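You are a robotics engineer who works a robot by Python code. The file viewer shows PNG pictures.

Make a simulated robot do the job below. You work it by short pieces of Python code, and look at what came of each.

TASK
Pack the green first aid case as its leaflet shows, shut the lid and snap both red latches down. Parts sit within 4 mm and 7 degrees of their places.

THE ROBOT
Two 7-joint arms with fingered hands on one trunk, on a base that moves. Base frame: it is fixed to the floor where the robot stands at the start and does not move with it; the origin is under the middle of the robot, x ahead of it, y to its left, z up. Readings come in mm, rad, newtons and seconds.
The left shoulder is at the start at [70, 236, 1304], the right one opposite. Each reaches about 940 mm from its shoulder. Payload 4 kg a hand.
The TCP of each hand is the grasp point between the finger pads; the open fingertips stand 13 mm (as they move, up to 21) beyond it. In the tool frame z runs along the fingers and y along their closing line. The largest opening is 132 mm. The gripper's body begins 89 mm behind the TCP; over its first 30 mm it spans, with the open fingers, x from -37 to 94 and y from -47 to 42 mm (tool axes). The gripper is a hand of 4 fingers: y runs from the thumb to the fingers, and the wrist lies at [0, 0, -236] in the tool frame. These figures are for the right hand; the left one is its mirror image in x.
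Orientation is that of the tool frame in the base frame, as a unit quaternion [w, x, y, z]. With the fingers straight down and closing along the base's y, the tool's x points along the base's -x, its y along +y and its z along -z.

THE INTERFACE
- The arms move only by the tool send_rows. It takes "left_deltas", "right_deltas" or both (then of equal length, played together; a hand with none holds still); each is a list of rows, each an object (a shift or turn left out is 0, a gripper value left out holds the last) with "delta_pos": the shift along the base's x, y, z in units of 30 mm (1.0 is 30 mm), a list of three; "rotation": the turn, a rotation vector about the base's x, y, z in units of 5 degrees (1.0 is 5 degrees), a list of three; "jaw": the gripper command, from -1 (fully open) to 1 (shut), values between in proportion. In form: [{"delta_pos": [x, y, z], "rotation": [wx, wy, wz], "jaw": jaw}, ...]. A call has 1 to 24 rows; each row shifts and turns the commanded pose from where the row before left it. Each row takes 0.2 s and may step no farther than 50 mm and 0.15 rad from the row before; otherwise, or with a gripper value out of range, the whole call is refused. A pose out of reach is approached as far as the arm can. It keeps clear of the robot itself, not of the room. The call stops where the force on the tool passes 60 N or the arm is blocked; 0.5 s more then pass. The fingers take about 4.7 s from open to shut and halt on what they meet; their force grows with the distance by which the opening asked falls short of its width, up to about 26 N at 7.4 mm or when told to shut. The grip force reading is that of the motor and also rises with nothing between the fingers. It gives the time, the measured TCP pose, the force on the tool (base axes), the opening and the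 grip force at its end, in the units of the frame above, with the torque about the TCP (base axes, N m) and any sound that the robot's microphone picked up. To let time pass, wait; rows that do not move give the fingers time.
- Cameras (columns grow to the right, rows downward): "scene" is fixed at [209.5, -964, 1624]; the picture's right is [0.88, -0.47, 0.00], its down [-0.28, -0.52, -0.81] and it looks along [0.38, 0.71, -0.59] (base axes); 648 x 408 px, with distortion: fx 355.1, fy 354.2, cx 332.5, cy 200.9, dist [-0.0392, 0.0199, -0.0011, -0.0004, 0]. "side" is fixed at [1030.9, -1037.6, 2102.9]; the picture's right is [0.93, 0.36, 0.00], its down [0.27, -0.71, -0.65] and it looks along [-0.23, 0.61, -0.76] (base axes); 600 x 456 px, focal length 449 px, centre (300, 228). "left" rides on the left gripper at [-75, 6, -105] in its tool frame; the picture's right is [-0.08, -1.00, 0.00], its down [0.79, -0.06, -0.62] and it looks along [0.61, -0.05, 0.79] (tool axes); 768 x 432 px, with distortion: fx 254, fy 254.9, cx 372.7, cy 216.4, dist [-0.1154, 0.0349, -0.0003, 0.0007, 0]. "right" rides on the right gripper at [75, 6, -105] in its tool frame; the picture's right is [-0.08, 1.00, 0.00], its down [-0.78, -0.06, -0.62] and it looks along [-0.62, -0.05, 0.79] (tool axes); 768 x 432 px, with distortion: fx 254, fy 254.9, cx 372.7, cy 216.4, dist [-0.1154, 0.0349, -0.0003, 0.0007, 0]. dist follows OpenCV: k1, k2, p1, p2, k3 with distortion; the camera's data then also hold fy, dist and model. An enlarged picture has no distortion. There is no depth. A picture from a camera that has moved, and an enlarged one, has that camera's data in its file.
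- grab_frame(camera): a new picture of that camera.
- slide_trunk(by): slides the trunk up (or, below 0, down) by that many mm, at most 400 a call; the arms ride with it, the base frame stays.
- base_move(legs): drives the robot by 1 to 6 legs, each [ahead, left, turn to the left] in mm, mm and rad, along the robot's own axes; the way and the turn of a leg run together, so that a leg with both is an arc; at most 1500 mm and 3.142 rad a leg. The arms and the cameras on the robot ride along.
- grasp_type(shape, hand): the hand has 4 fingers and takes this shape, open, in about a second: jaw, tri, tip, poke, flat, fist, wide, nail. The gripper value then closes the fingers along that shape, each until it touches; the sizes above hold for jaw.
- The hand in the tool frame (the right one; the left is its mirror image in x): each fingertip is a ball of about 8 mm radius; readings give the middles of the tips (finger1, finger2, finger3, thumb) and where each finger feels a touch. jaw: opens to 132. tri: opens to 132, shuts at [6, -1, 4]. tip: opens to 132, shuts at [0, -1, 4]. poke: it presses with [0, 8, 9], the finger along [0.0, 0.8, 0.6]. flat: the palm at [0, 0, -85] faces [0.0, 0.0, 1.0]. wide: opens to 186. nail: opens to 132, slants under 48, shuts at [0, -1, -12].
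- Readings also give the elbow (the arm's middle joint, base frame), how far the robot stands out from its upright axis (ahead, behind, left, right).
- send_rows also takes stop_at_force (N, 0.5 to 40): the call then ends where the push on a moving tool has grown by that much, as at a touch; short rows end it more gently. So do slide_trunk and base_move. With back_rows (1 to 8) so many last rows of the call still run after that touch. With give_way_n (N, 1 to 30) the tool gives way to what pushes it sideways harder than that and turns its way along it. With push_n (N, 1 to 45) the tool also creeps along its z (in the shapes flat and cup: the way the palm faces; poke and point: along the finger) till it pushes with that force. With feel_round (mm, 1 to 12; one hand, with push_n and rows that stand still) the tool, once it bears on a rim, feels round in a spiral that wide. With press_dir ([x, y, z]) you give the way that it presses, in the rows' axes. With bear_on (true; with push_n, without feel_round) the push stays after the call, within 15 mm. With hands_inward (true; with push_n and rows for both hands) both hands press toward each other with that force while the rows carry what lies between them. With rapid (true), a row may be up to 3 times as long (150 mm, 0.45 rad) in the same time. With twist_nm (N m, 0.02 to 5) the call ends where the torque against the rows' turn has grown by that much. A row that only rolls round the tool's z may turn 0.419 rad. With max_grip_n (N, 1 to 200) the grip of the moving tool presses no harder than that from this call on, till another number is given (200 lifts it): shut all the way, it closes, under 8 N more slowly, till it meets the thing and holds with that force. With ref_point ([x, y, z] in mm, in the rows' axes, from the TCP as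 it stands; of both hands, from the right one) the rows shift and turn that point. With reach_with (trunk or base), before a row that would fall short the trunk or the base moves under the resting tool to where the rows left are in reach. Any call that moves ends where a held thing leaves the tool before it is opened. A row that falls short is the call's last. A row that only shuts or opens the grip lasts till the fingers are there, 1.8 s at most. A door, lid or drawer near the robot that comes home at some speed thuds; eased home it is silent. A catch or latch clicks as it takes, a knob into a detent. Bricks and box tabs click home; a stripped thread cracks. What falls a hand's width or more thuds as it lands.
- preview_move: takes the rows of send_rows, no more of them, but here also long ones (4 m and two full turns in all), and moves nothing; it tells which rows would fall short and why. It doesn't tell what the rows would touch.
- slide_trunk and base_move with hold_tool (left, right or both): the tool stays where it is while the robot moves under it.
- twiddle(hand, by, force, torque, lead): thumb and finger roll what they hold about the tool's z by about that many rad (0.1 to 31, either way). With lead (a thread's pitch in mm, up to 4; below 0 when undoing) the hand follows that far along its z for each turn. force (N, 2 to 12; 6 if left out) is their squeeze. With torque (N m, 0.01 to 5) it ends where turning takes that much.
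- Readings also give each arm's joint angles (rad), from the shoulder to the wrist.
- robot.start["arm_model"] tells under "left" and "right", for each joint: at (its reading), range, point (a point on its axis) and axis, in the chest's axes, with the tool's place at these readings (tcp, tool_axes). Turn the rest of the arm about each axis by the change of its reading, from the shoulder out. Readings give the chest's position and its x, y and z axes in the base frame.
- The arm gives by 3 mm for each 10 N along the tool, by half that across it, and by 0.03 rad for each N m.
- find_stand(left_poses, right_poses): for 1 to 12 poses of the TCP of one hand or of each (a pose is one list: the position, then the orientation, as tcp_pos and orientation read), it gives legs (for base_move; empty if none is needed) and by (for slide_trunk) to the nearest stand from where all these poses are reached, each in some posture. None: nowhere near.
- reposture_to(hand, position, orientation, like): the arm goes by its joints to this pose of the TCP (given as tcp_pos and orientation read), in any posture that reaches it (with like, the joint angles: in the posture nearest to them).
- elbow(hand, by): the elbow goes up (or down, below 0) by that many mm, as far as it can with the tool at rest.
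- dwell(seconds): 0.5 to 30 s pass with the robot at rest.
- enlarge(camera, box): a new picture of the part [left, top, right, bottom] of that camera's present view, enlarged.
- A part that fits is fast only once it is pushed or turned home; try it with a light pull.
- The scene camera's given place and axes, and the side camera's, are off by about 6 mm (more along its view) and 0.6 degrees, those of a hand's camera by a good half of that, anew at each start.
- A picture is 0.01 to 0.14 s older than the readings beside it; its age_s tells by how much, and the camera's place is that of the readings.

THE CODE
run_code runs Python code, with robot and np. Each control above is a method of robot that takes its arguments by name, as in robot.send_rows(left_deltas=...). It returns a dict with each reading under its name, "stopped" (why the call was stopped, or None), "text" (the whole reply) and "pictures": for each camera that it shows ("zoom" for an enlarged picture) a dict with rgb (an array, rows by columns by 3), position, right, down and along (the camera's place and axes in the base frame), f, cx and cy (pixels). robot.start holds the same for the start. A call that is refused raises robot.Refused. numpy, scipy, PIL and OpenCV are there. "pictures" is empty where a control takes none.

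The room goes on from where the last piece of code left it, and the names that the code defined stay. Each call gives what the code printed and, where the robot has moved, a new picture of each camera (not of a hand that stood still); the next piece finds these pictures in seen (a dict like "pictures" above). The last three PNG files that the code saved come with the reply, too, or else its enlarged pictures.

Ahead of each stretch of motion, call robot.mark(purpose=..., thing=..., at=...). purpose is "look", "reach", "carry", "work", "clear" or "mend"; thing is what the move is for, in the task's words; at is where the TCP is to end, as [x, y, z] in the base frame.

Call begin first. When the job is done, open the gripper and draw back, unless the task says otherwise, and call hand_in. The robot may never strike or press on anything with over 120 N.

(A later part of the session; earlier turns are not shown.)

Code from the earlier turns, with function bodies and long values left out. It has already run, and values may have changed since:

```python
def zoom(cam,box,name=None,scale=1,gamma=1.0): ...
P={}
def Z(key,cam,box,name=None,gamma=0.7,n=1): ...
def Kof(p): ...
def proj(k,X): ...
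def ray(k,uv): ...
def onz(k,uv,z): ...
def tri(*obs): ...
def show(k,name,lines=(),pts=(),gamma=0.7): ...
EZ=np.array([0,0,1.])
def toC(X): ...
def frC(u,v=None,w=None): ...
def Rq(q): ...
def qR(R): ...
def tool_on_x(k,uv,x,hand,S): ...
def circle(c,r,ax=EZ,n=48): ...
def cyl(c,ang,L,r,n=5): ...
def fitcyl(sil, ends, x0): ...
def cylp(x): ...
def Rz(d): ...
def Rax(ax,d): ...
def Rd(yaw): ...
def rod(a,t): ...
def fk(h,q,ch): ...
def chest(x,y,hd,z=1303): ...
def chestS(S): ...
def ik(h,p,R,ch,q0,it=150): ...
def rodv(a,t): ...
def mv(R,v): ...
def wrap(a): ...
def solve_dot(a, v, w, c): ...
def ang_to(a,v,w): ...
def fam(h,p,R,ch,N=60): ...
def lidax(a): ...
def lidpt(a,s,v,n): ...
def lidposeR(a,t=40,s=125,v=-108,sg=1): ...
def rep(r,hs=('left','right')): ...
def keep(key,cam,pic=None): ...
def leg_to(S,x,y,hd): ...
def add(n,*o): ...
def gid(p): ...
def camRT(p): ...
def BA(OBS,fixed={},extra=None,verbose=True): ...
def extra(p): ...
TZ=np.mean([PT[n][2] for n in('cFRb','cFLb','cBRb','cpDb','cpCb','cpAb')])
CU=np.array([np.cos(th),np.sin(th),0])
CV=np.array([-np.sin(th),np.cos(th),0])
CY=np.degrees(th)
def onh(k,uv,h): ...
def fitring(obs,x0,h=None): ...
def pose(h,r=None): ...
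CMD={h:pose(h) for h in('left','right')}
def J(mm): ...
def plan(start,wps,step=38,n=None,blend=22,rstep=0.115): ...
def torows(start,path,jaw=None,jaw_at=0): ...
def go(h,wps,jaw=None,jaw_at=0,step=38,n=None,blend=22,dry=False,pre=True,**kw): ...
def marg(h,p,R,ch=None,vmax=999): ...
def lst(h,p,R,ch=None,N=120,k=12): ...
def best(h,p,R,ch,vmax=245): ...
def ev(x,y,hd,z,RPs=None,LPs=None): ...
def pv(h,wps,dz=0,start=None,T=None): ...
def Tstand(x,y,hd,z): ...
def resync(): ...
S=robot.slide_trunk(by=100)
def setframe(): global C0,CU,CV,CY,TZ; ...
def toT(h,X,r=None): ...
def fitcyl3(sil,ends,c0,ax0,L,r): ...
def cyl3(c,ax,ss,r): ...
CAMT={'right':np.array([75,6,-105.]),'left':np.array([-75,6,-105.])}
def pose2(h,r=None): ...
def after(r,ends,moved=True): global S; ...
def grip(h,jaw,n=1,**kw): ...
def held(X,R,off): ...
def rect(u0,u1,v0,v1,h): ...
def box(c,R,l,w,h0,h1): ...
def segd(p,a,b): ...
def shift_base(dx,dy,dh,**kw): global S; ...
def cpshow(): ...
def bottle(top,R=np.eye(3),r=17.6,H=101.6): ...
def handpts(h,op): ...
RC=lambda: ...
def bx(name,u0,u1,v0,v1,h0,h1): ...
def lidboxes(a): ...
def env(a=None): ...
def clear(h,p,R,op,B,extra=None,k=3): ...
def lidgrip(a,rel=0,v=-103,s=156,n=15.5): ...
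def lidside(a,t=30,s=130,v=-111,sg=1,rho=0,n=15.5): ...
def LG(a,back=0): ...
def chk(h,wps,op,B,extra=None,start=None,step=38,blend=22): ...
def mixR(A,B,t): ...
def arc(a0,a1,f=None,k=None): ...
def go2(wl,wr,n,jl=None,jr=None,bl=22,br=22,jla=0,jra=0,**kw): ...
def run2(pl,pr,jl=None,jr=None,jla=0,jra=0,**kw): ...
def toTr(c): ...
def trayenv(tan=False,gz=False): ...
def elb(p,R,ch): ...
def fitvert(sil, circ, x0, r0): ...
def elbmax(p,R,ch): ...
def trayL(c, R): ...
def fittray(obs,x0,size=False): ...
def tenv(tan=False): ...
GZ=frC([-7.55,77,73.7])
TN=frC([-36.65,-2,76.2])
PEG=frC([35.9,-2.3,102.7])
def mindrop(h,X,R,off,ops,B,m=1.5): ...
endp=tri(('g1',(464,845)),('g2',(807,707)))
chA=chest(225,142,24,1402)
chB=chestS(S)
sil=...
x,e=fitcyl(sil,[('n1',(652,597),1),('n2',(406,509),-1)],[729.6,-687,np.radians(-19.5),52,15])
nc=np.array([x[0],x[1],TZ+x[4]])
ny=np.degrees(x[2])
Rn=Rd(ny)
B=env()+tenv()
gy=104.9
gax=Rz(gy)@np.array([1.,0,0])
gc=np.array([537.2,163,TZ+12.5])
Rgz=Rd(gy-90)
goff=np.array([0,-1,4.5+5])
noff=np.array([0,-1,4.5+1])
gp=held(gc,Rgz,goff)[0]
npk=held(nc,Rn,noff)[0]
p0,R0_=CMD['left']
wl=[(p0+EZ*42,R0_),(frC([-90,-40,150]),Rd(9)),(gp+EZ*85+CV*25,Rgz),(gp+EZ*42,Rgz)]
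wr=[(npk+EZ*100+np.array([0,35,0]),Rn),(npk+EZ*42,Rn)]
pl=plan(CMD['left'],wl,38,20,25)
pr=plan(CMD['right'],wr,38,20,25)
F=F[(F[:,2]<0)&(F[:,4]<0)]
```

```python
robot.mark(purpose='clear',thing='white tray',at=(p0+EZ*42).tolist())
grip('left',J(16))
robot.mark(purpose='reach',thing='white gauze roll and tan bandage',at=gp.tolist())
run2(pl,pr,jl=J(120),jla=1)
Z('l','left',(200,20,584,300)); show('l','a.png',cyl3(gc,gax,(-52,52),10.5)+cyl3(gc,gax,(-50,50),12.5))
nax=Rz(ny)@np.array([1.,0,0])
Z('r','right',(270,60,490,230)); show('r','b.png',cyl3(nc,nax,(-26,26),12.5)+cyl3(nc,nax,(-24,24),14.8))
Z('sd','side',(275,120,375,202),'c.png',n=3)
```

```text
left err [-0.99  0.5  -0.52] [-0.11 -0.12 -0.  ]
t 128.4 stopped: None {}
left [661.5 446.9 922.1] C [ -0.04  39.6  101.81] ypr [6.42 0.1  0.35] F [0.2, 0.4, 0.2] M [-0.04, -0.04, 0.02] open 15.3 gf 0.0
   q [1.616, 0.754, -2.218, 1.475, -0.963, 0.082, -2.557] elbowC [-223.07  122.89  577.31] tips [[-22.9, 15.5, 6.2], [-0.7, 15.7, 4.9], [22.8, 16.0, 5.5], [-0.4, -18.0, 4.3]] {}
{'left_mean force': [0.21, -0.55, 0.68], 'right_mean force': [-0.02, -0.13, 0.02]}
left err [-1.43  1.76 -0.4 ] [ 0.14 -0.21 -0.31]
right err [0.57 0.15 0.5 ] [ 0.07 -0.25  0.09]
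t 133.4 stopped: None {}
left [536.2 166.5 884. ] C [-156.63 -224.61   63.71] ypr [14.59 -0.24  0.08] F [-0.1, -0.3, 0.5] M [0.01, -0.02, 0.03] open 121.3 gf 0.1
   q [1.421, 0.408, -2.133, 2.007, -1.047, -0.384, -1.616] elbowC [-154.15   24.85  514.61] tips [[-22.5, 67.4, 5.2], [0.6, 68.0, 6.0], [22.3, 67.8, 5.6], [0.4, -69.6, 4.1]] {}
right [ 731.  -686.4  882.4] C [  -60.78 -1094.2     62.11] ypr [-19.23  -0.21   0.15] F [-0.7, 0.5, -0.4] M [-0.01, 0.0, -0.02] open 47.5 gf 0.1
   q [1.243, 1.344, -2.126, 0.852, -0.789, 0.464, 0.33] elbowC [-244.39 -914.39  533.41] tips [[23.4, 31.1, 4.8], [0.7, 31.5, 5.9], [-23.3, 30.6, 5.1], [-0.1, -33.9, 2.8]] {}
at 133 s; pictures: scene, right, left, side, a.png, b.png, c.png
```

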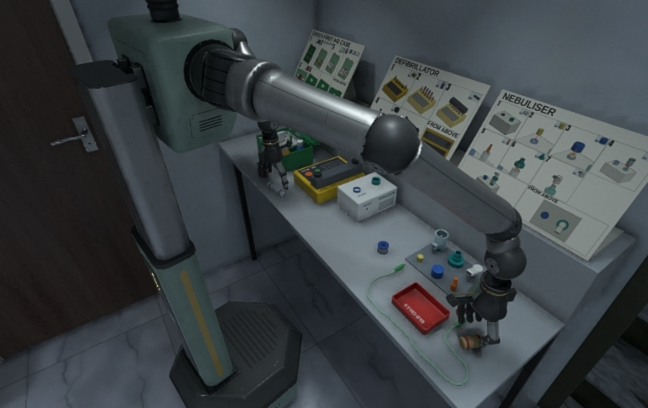

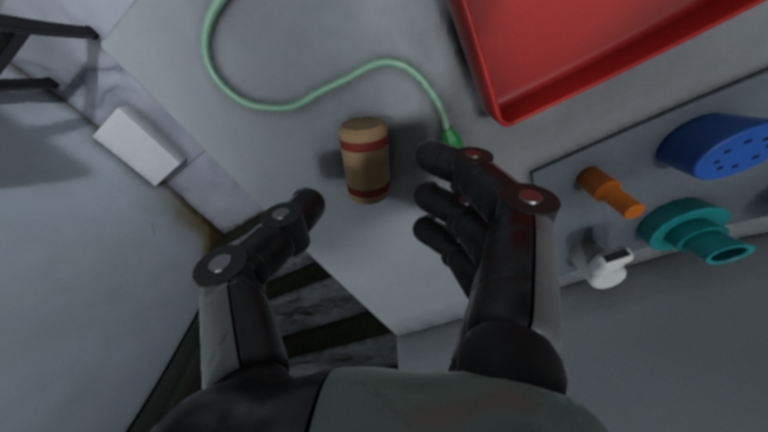

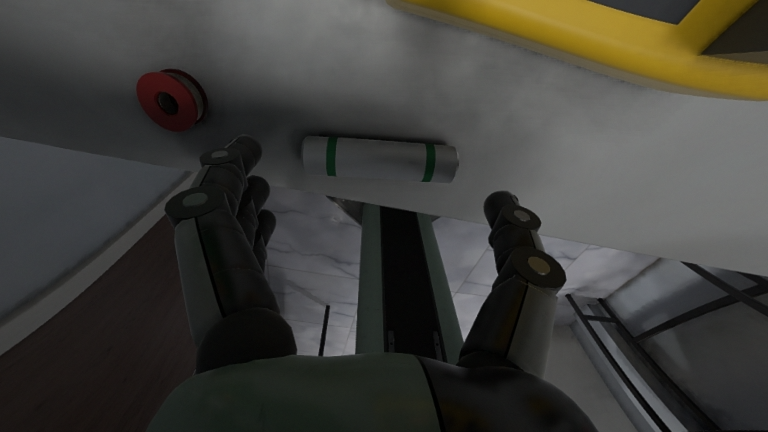

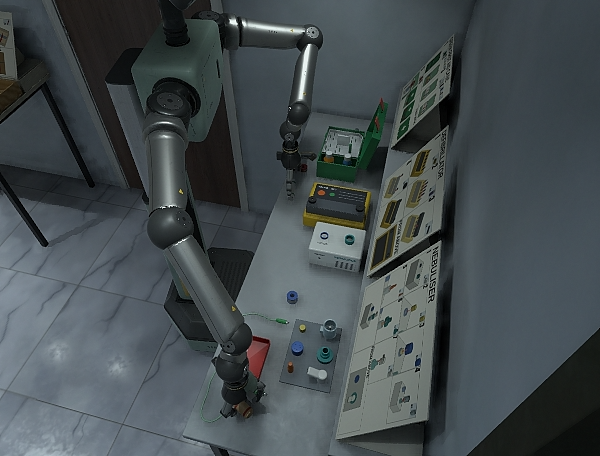

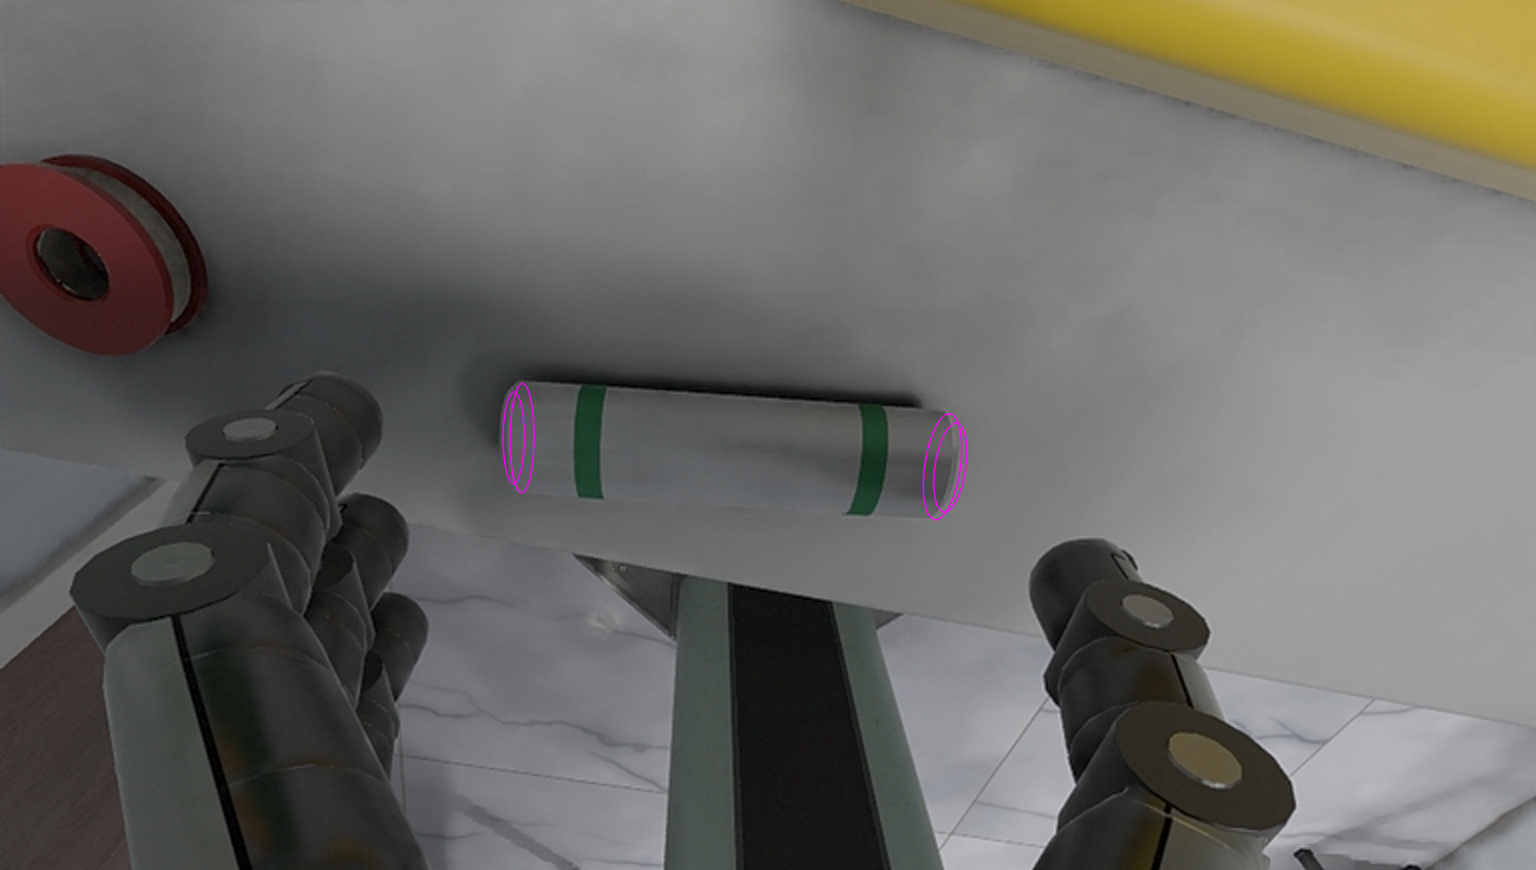

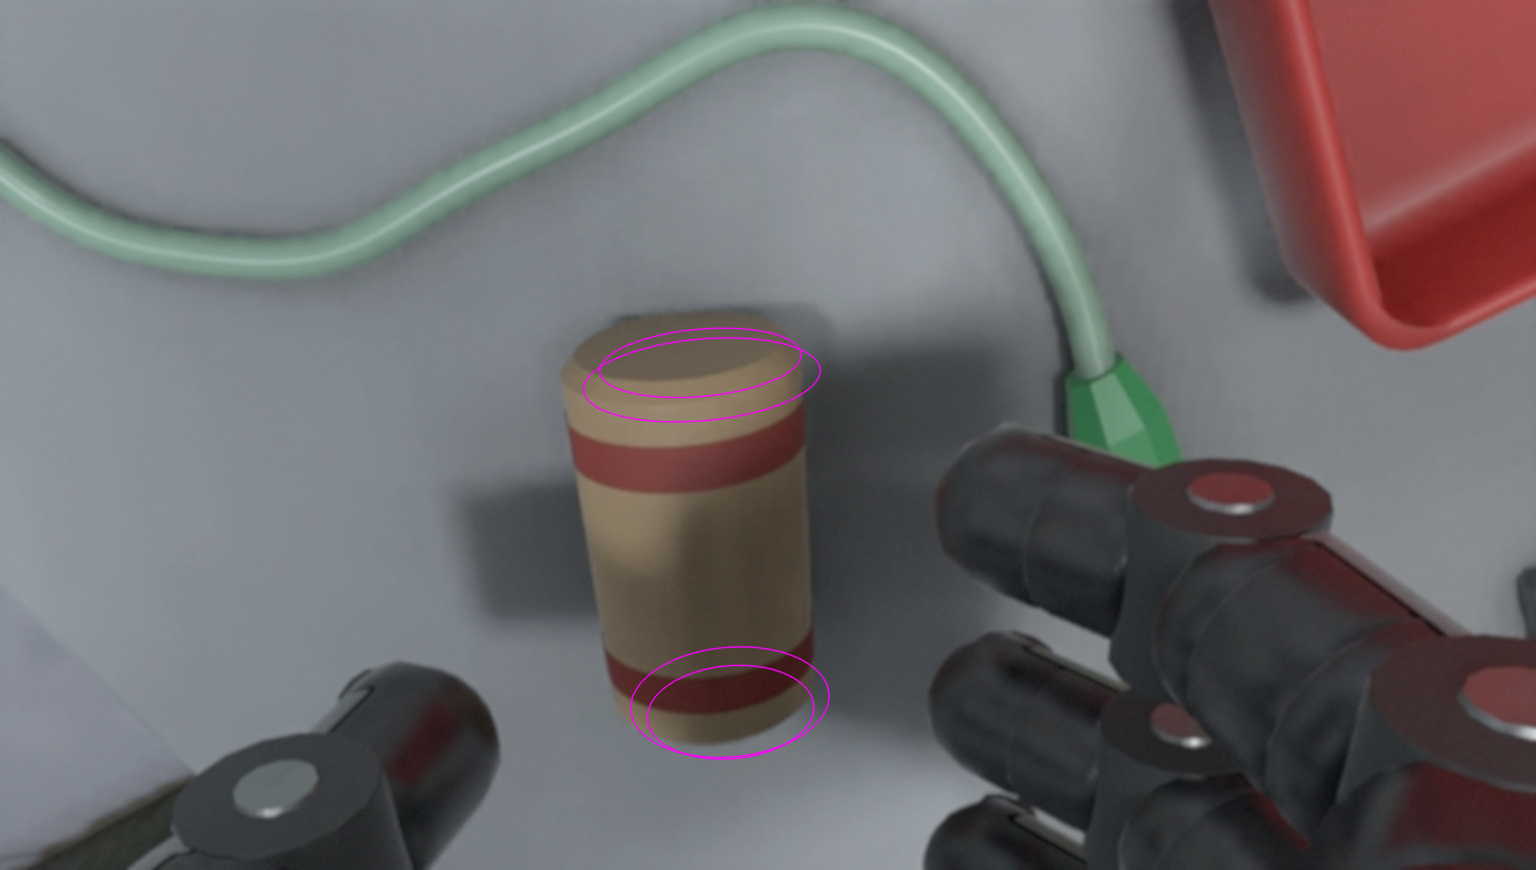

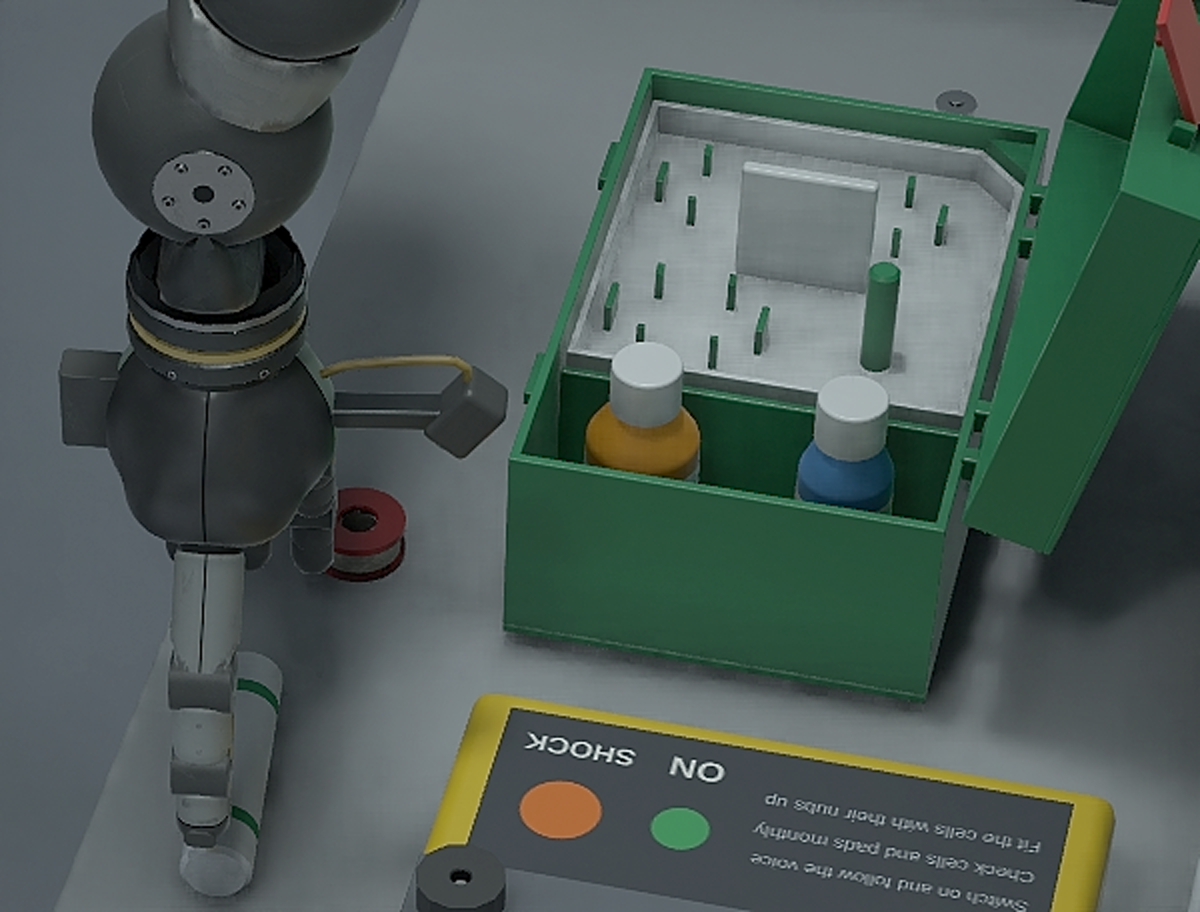

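```python
def intool(k,h,X):
    R=pose(h)[1]; t=np.array(P[k]['position'])-R@CAMT[h]; return R.T@(np.array(X)-t), t
xn,e=fitcyl([('r',(566,420)),('r',(604,645)),('r',(804,405)),('r',(814,630))]+sil[:0],[('r',(680,346),-1),('r',(680,346),-1)],[729.1,-686.9,np.radians(-19.3),52.1,14.8]); print(xn,e)
e1=onz('r',(680,346),TZ+14.8); nc_h=e1+nax*26.05
print('tan',nc_h,intool('r','right',nc_h),pose2('right')[0],CMD['right'][0],pose('right')[0])
a=onz('l',(590,441),TZ+12.5);b=onz('l',(868,459),TZ+12.5); print(a,b,np.degrees(np.arctan2(*(a-b)[1::-1])))
gc_h=(a+b)/2; print('gz',gc_h,intool('l','left',gc_h),pose2('left')[0],CMD['left'][0],pose('left')[0])
def tips(h):
    p,R=pose2(h); return [p+R@np.array(t) for t in S[h+'_fingertips']]
Z('n2','scene',(440,295,510,360),n=3); show('n2','a.png',cyl3(nc,nax,(-26,26),12.5)+[circle(t,8,np.array(P['n2']['along'])) for t in tips('right')])
Z('n1','side',(210,375,275,430),n=3); show('n1','b.png',cyl3(nc,nax,(-26,26),12.5)+[circle(t,8,np.array(P['n1']['along'])) for t in tips('right')])
```

```text
[ 1883.73 -1086.48    -0.33  2499.77    15.03] 0.11639631851884502
tan [ 726.52 -688.41  835.09] (array([ 1.42, -4.04, 48.65]), array([ 728.99, -685.13,  883.76])) [ 729.99 -685.76  883.08] [ 729.71 -685.84  882.83] [ 731.  -686.4  882.4]
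[529.05 196.26 832.79] [546.31 132.32 832.79] 105.11036970371435
gz [537.68 164.29 832.79] (array([-2.38, -1.44, 50.99]), array([534.82, 164.96, 883.78])) [535.51 165.73 883.89] [536.23 164.85 884.09] [536.2 166.5 884. ]
at 133 s; pictures: a.png, b.png
```

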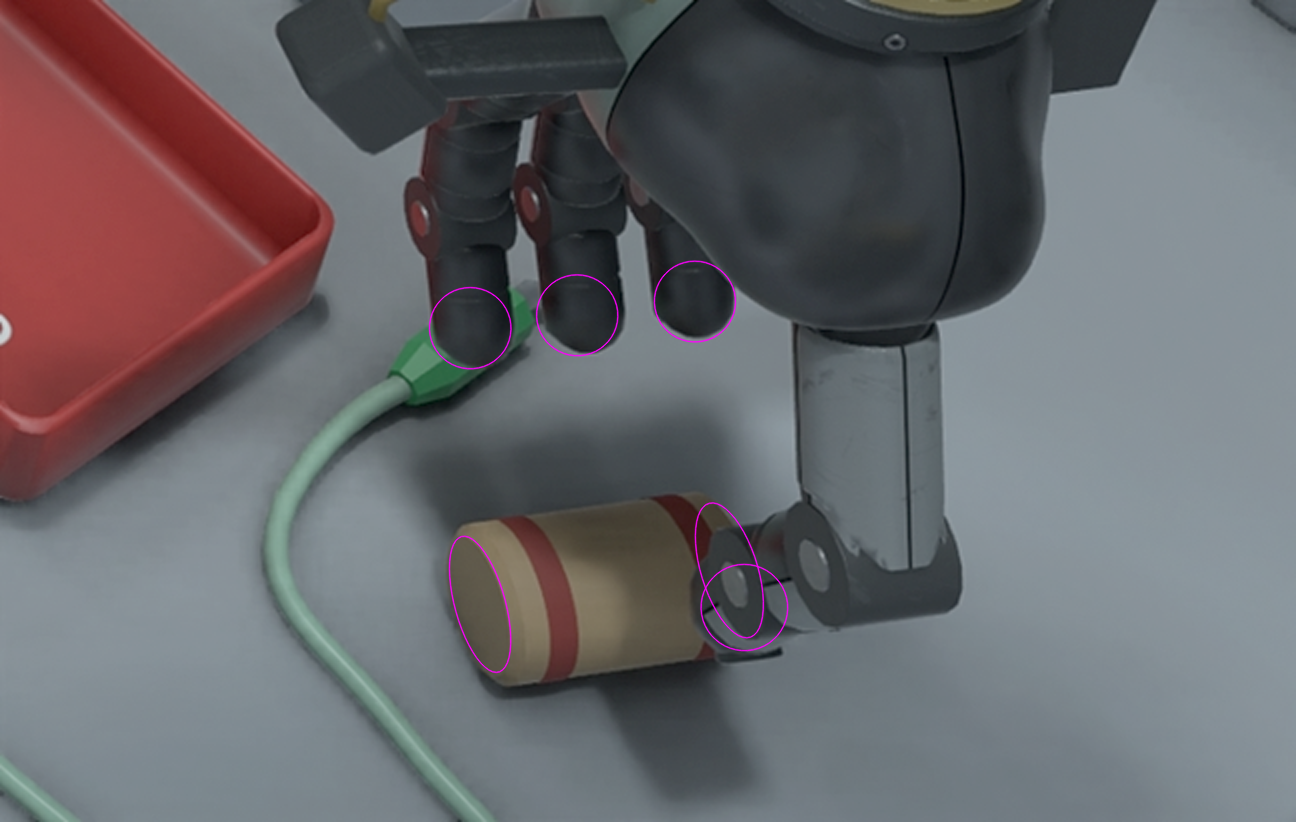

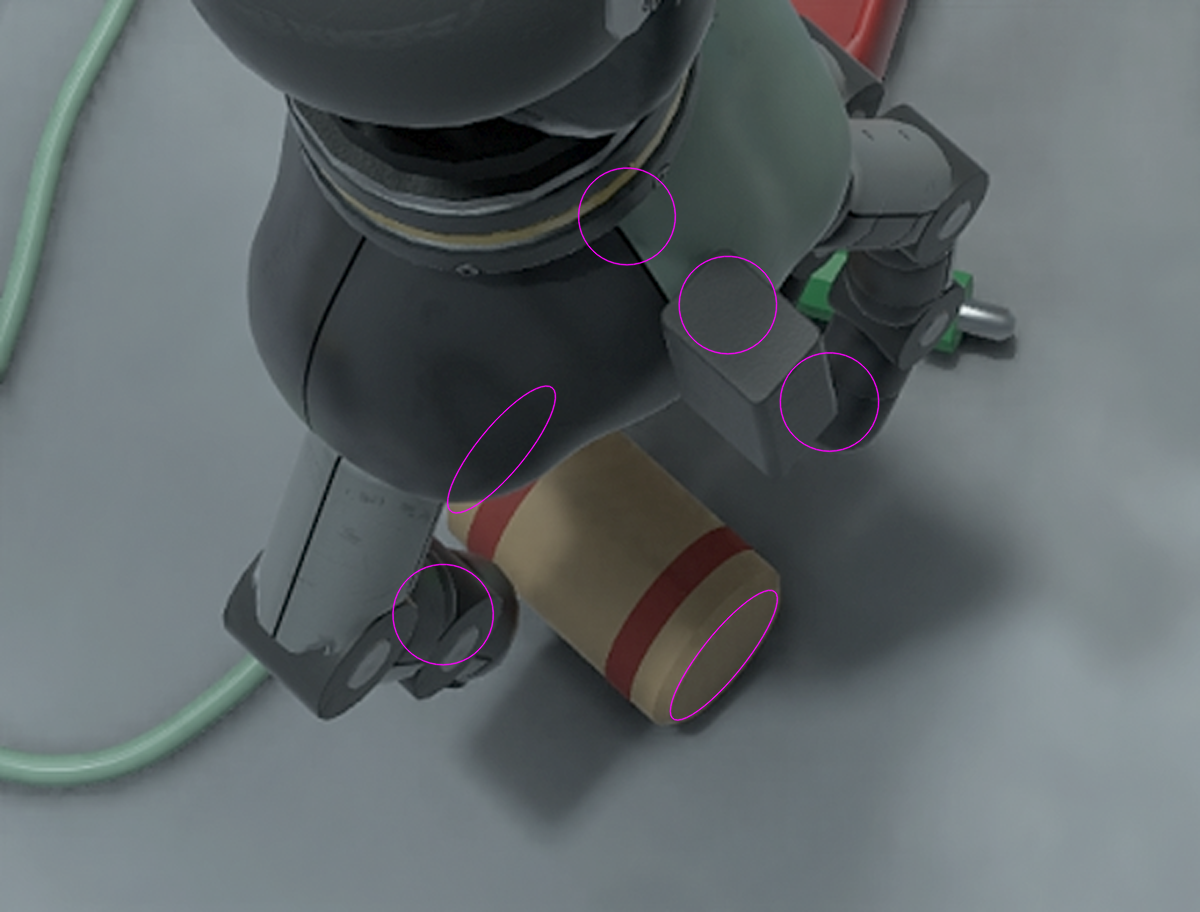

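```python
pL,RL=CMD['left']; pR,RR_=CMD['right']
tl=held(pL+RL@np.array([-2.2,-1.4,51.2]),Rd(15.1),goff); tr=held(pR+RR_@np.array([1.5,-3.4,48]),Rd(-19.2),noff)
pl=plan(CMD['left'],[tl],38,5); pr=plan(CMD['right'],[tr],38,5)
run2(pl,pr,jl=J(114),jr=J(42),jla=3,jra=3)
after(robot.send_rows(left_deltas=[{'jaw':J(96)}],right_deltas=[{'jaw':J(22)}],max_grip_n=10),{'left':CMD['left'],'right':CMD['right']},False)
Z('l','left',(230,90,540,300),'a.png')
Z('r','right',(270,100,490,270),'b.png')
```

```text
left err [-1.2   0.03 -1.17] [ 0.23  0.03 -0.04]
right err [ 0.59 -0.44 -0.29] [ 0.07 -0.25 -0.03]
t 134.9 stopped: None {}
left [537.9 165.3 841.7] C [-155.08 -225.99   21.41] ypr [15.06 -0.03  0.23] F [0.3, -0.7, -0.5] M [0.01, 0.01, -0.01] open 116.9 gf 0.1
   q [1.337, 0.379, -2.162, 1.89, -0.976, -0.414, -1.691] elbowC [-160.61   12.41  487.81] tips [[-23.3, 65.3, 6.4], [-0.3, 65.3, 4.8], [24.1, 66.6, 4.7], [-0.5, -65.9, 4.5]] {}
right [ 728.7 -688.1  839.6] C [  -63.25 -1095.63    19.31] ypr [-19.23  -0.21   0.15] F [0.7, 0.1, 0.0] M [0.01, 0.01, -0.02] open 41.8 gf 0.1
   q [1.047, 1.237, -2.105, 0.714, -0.632, 0.562, 0.422] elbowC [-229.89 -902.07  495.11] tips [[23.0, 28.5, 4.7], [0.0, 29.0, 4.9], [-23.2, 29.6, 4.8], [-0.3, -30.5, 2.2]] {}
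left err [-0.59 -0.04 -0.27] [-0.    0.   -0.02]
right err [ 0.75  0.23 -0.5 ] [ 0.04 -0.12 -0.01]
t 136.4 stopped: None {}
left [537.9 165.3 842. ] C [-155.08 -225.99   21.71] ypr [15.06 -0.02  0.11] F [-0.3, -0.7, 0.3] M [0.0, 0.01, -0.01] open 96.3 gf 8.9
   q [1.337, 0.38, -2.162, 1.892, -0.974, -0.414, -1.693] elbowC [-160.61   12.41  487.81] tips [[-22.7, 51.5, 5.9], [0.0, 60.2, 4.8], [23.1, 51.2, 6.1], [0.4, -57.0, 3.6]] {'left_touch': [None, [-0.5, 54.5, 5.0], None, [0.2, -50.7, 3.4]]}
right [ 728.7 -687.6  839.2] C [  -63.2  -1095.13    18.91] ypr [-19.23  -0.21   0.15] F [-0.7, 0.5, 0.6] M [0.0, 0.02, 0.0] open 28.3 gf 10.1
   q [1.047, 1.237, -2.103, 0.716, -0.632, 0.56, 0.422] elbowC [-229.89 -902.07  495.11] tips [[22.7, 21.1, 4.5], [0.2, 21.0, 5.1], [-23.3, 21.0, 5.3], [-0.2, -21.8, 2.2]] {'right_touch': [[22.9, 15.0, 5.1], [0.9, 15.3, 5.1], [-21.9, 15.7, 5.0], [0.1, -15.0, 3.1]]}
{'left_mean force': [-0.16, -0.08, 0.0], 'right_mean force': [-0.08, 0.12, -0.14]}
at 136 s; pictures: scene, right, left, side, a.png, b.png
```

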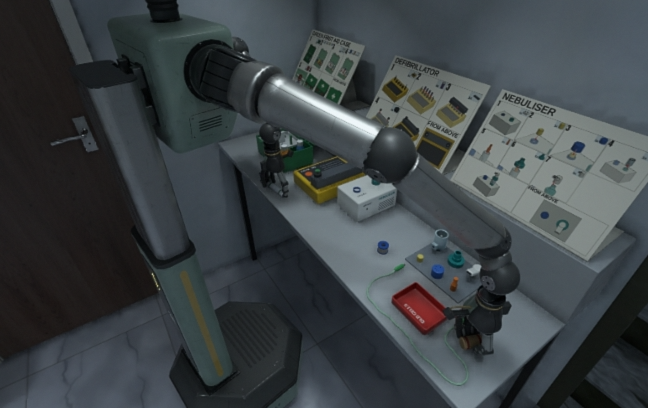

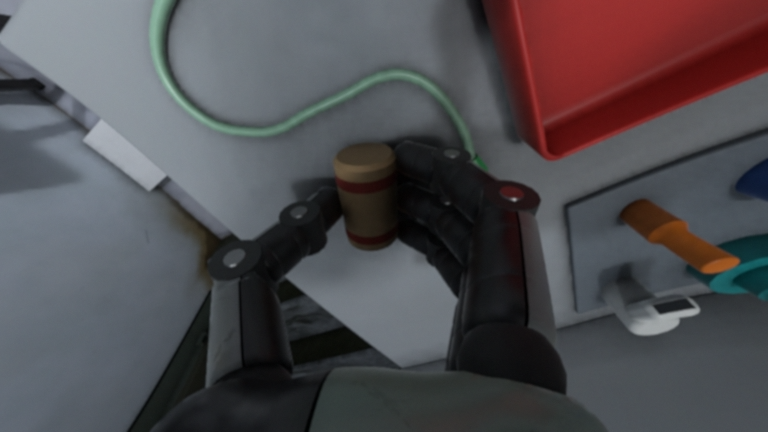

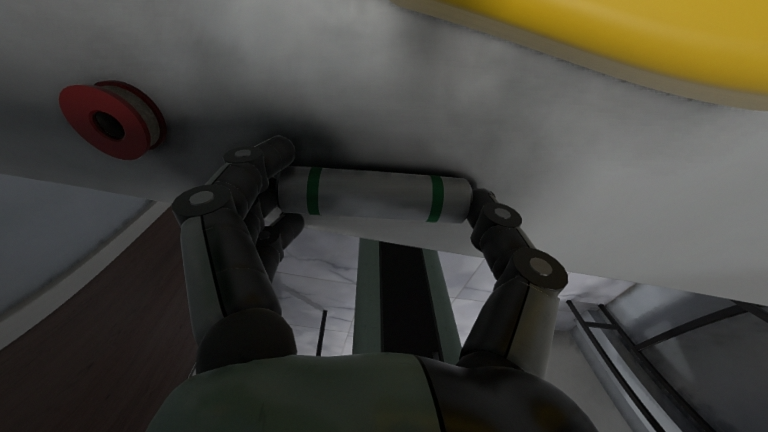

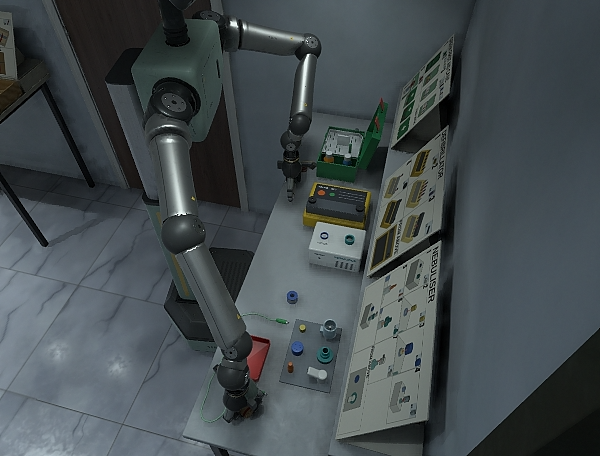

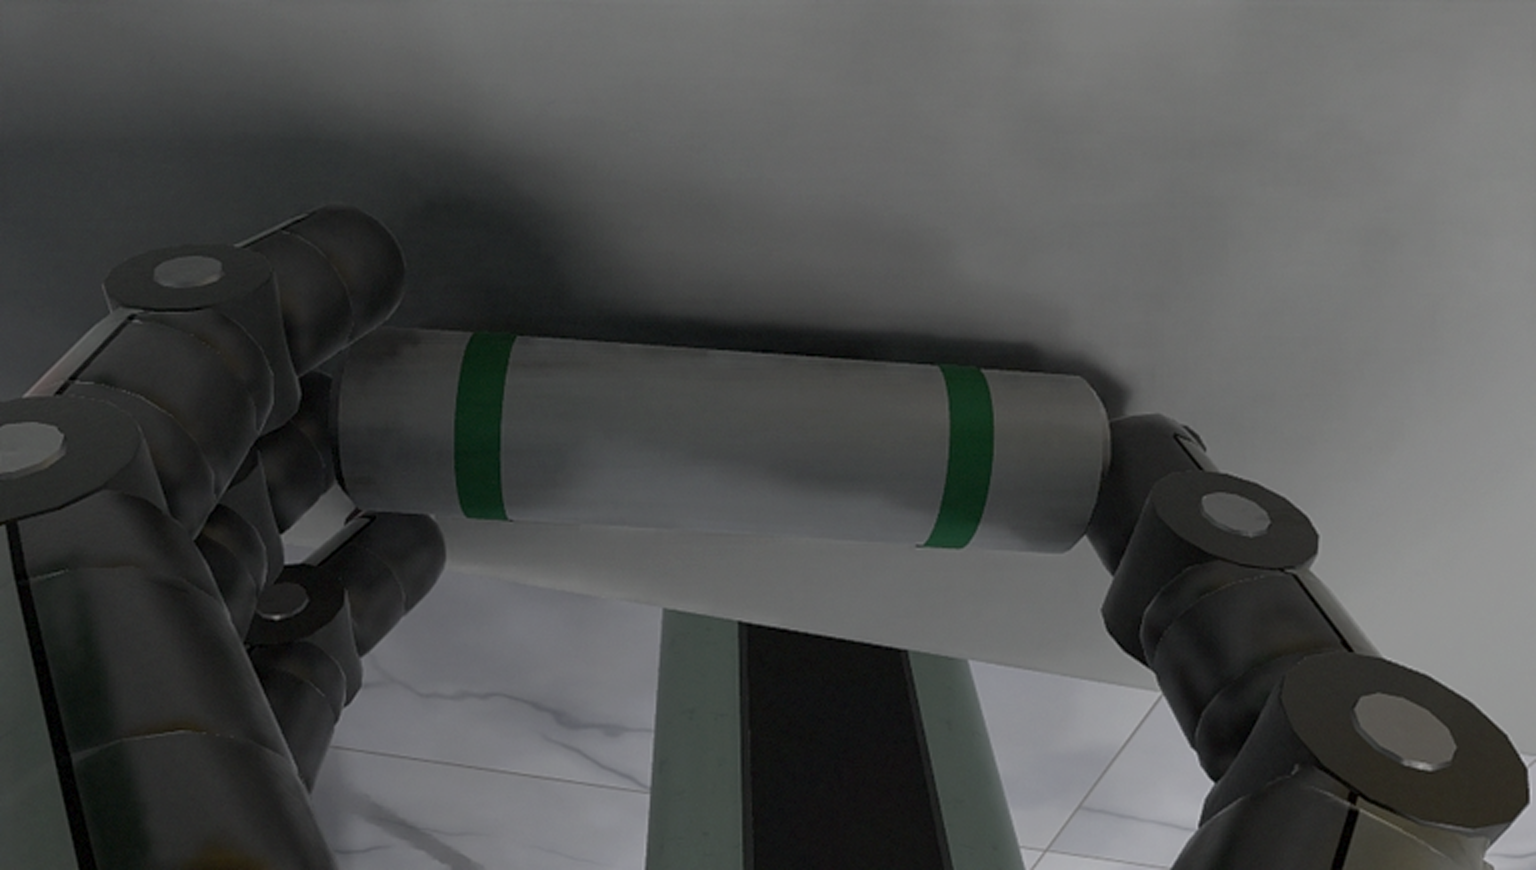

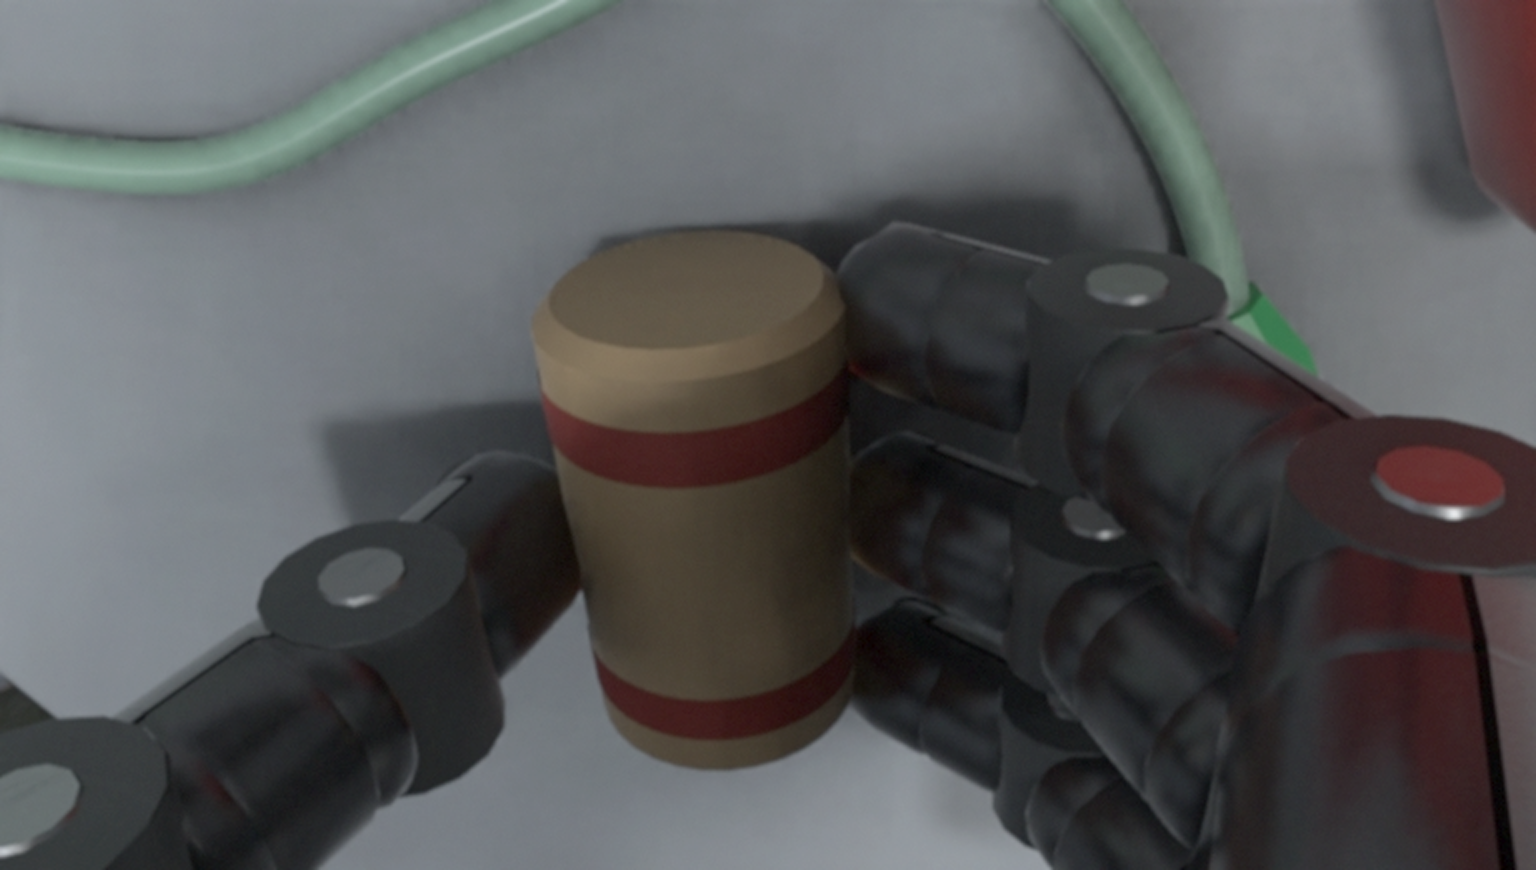

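```python
a=onz('l',(486,425),TZ+12.5);b=onz('l',(953,457),TZ+12.5)
def cylaxis(k,pairs,h):
    o=[]
    for p1,p2 in pairs:
        t,v1=ray(k,p1);_,v2=ray(k,p2);v=v1+v2; o.append(t+v*(TZ+h-t[2])/v[2])
    return o
a,b=cylaxis('l',[((494,334),(489,519)),((961,366),(942,547))],12.5)
goff=intool('l','left',(a+b)/2)[0]; gdir=pose('left')[1].T@(a-b)/np.linalg.norm(a-b); print(goff,gdir,np.linalg.norm(a-b))
e1=onz('r',(686,289),TZ+14.8); noff=intool('r','right',e1+nax*26.05)[0]; print(noff)
P['gz0']=P['l'];P['tn0']=P['r']
Rl=Rax(CV,6); Rgp=Rl@Rd(CY+90)
GZp=GZ+CU*52.7-Rl@(CU*52)   # centre with the rear end down near its stop
pL,RL=CMD['left']; pR,RR_=CMD['right']
wl=[(pL+EZ*75,Rd(18)),(frC([-125,-130,150]),Rd(42)),(frC([-45,20,160]),Rax(CV,4)@Rd(85)),held(GZp+EZ*66,Rgp,goff),held(GZp+EZ*26,Rgp,goff)]
ex=np.array([[*(goff+gdir*s),12.5] for s in np.linspace(-42,42,7)])
print(chk('left',wl,102,env()+tenv(),ex,blend=25))
wr=[(pR+EZ*60,Rd(-17)),(np.array([670,-560,TZ+92]),Rd(15)),(np.array([600,-250,TZ+100]),Rd(90)),(np.array([572,-100,TZ+130]),Rd(126)),(np.array([560,-20,TZ+160]),Rd(146))]
pl=plan(CMD['left'],wl,38,24,25); pr=plan(CMD['right'],wr,38,24,25)
print(robot.preview_move(left_deltas=torows(CMD['left'],pl),right_deltas=torows(CMD['right'],pr))['text'])
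for pp,h in((pl,'left'),(pr,'right')):
    rows=torows(CMD[h],pp); print(max(np.linalg.norm(r['delta_pos'])*30 for r in rows),max(np.radians(np.linalg.norm(r['rotation'])*5) for r in rows))
print(clear('left',*held(GZp+EZ*1,Rgp,goff),102,env()+tenv(),None,5))
for p,R in pr[::3]+[pr[-1]]:
    F=fam('right',p,R,chB); F=F[(F[:,2]<0)&(F[:,4]<0)&(F[:,9]>1100)]; print(p.round(),None if not len(F) else F[F[:,10].argmax()].round(2))
```

```text
[-1.31  2.56  8.28] [0. 1. 0.] 64.52430646226425
[ 0.61 -1.62  5.06]
[(3.2, ('table', 'held'), 0), (16.3, ('back', 't dist'), 59), (22.0, ('handle', 'held'), 51), (24.5, ('acap', 'held'), 33), (46.8, ('front', 'held'), 26)]
every row is in reach
left fingertips at the last pose, as now bent (base frame): [[602.0, 500.0, 933.0], [595.0, 476.0, 935.0], [607.0, 454.0, 933.0], [711.0, 489.0, 924.0]]
right fingertips at the last pose, as now bent (base frame): [[568.0, -50.0, 975.0], [549.0, -37.0, 975.0], [530.0, -24.0, 975.0], [573.0, -1.0, 977.0]]
24.41403365150267 0.08176247503612502
35.99667256187922 0.14284213544464844
[(4.6, 'stop', 't dist'), (5.0, 'front', 'f2 dist'), (5.8, 'trim', 't dist'), (6.8, 'back', 't dist'), (8.4, 'tfloor', 't dist')]
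[ 728. -688.  852.] [   0.99    1.26   -1.91    0.7    -0.77    0.5     0.29  538.77 -518.07 1317.89    0.65]
[ 707. -641.  905.] [   1.29    1.51   -1.97    1.18   -0.92    0.23    0.11  483.07 -558.19 1375.91    0.55]
[ 666. -543.  913.] [  -0.35    1.77   -0.53    1.69   -0.67    0.1     0.07  482.84 -556.72 1442.52    0.79]
[ 643. -441.  915.] [  -0.11    1.66   -0.6     1.95   -0.87   -0.16   -0.2   468.04 -564.8  1412.63    0.56]
[ 620. -340.  918.] [   0.96    1.48   -1.58    2.15   -1.07   -0.36   -0.35  490.95 -553.75 1364.9     0.37]
[ 598. -238.  923.] [   1.23    1.2    -1.85    2.26   -1.17   -0.47   -0.37  570.47 -500.71 1341.87    0.25]
[ 579. -136.  943.] [   1.43    0.8    -2.01    2.3    -1.22   -0.43   -0.33  660.12 -389.82 1352.14    0.21]
[563. -43. 972.] [   1.61    0.42   -2.07    2.26   -1.17   -0.27   -0.41  698.55 -262.93 1398.01    0.25]
[560. -20. 980.] [   1.63    0.35   -2.05    2.24   -1.17   -0.23   -0.45  699.53 -237.07 1407.17    0.28]
at 136 s; pictures: scene, side
```

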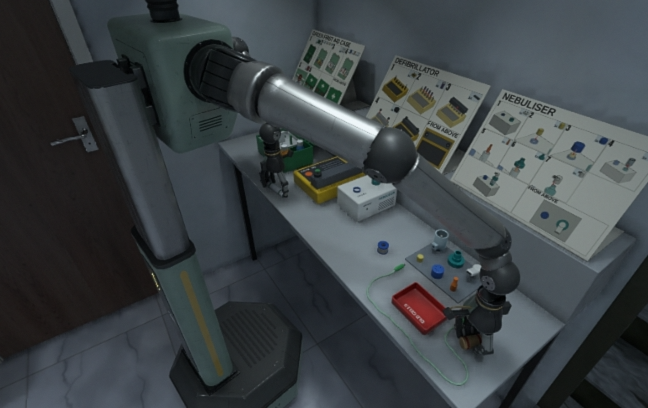

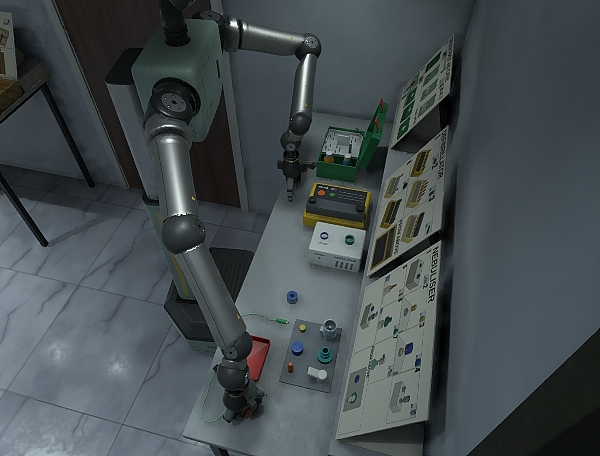

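```python
wr=[(pR+EZ*60,Rd(-17)),(np.array([675,-560,TZ+92]),Rd(15)),(np.array([615,-250,TZ+100]),Rd(92)),(np.array([605,-120,TZ+130]),Rd(126)),(np.array([602,-50,TZ+160]),Rd(146))]
pr=plan(CMD['right'],wr,38,24,25)
robot.mark(purpose='carry',thing='white gauze roll and tan bandage',at=held(GZp,Rgp,goff)[0].tolist())
run2(pl,pr)
def rollL(h,off,d,L,r,ch=2):
    p,R=pose2(h); c=p+R@off; a=R@np.array(d,float); return cyl3(c,a,(-L/2,L/2),r-ch)+cyl3(c,a,(-L/2+ch,L/2-ch),r)
Z('l','left',(230,90,540,300),'a.png')
Z('sd','side',(315,112,368,155),n=3); show('sd','b.png',rollL('left',goff,gdir,104,12.5))
Z('sc','scene',(250,118,305,152),n=3); show('sc','c.png',rollL('left',goff,gdir,104,12.5))
```

```text
left err [ 2.02 -0.72 -2.34] [0.01 0.17 0.08]
right err [ 2.   -1.13  0.73] [-0.25 -0.04 -0.19]
t 142.4 stopped: None {}
left [657.2 482.2 931.4] C [ -0.27  75.16 111.11] ypr [96.65 -0.03  6.17] F [0.1, -0.3, -0.4] M [0.01, 0.03, 0.0] open 96.3 gf 0.7
   q [1.527, 0.75, -2.053, 1.274, -1.162, 0.155, -1.171] elbowC [-220.6   122.5   556.81] tips [[-23.1, 54.7, 4.6], [0.5, 58.4, 5.4], [22.6, 54.7, 5.0], [-0.3, -61.2, 2.0]] {'left_touch': [None, [-0.1, 51.1, 5.2], None, [-0.2, -53.4, 0.6]]}
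right [603.8 -51.2 980.7] C [-114.4  -448.61  160.41] ypr [145.81   0.18   0.19] F [-0.1, 0.8, -0.5] M [0.02, 0.02, -0.03] open 28.2 gf 10.1
   q [1.583, 0.538, -1.99, 2.208, -1.229, -0.236, -0.651] elbowC [ -57.17 -704.85  574.91] tips [[22.7, 21.1, 4.5], [0.2, 21.0, 5.1], [-23.3, 21.0, 5.3], [-0.2, -21.8, 2.2]] {'right_touch': [[22.3, 15.3, 5.9], [0.3, 14.6, 5.5], [-22.9, 15.3, 5.2], [0.0, -14.7, 3.5]]}
at 142 s; pictures: scene, right, left, side, a.png, b.png, c.png
```

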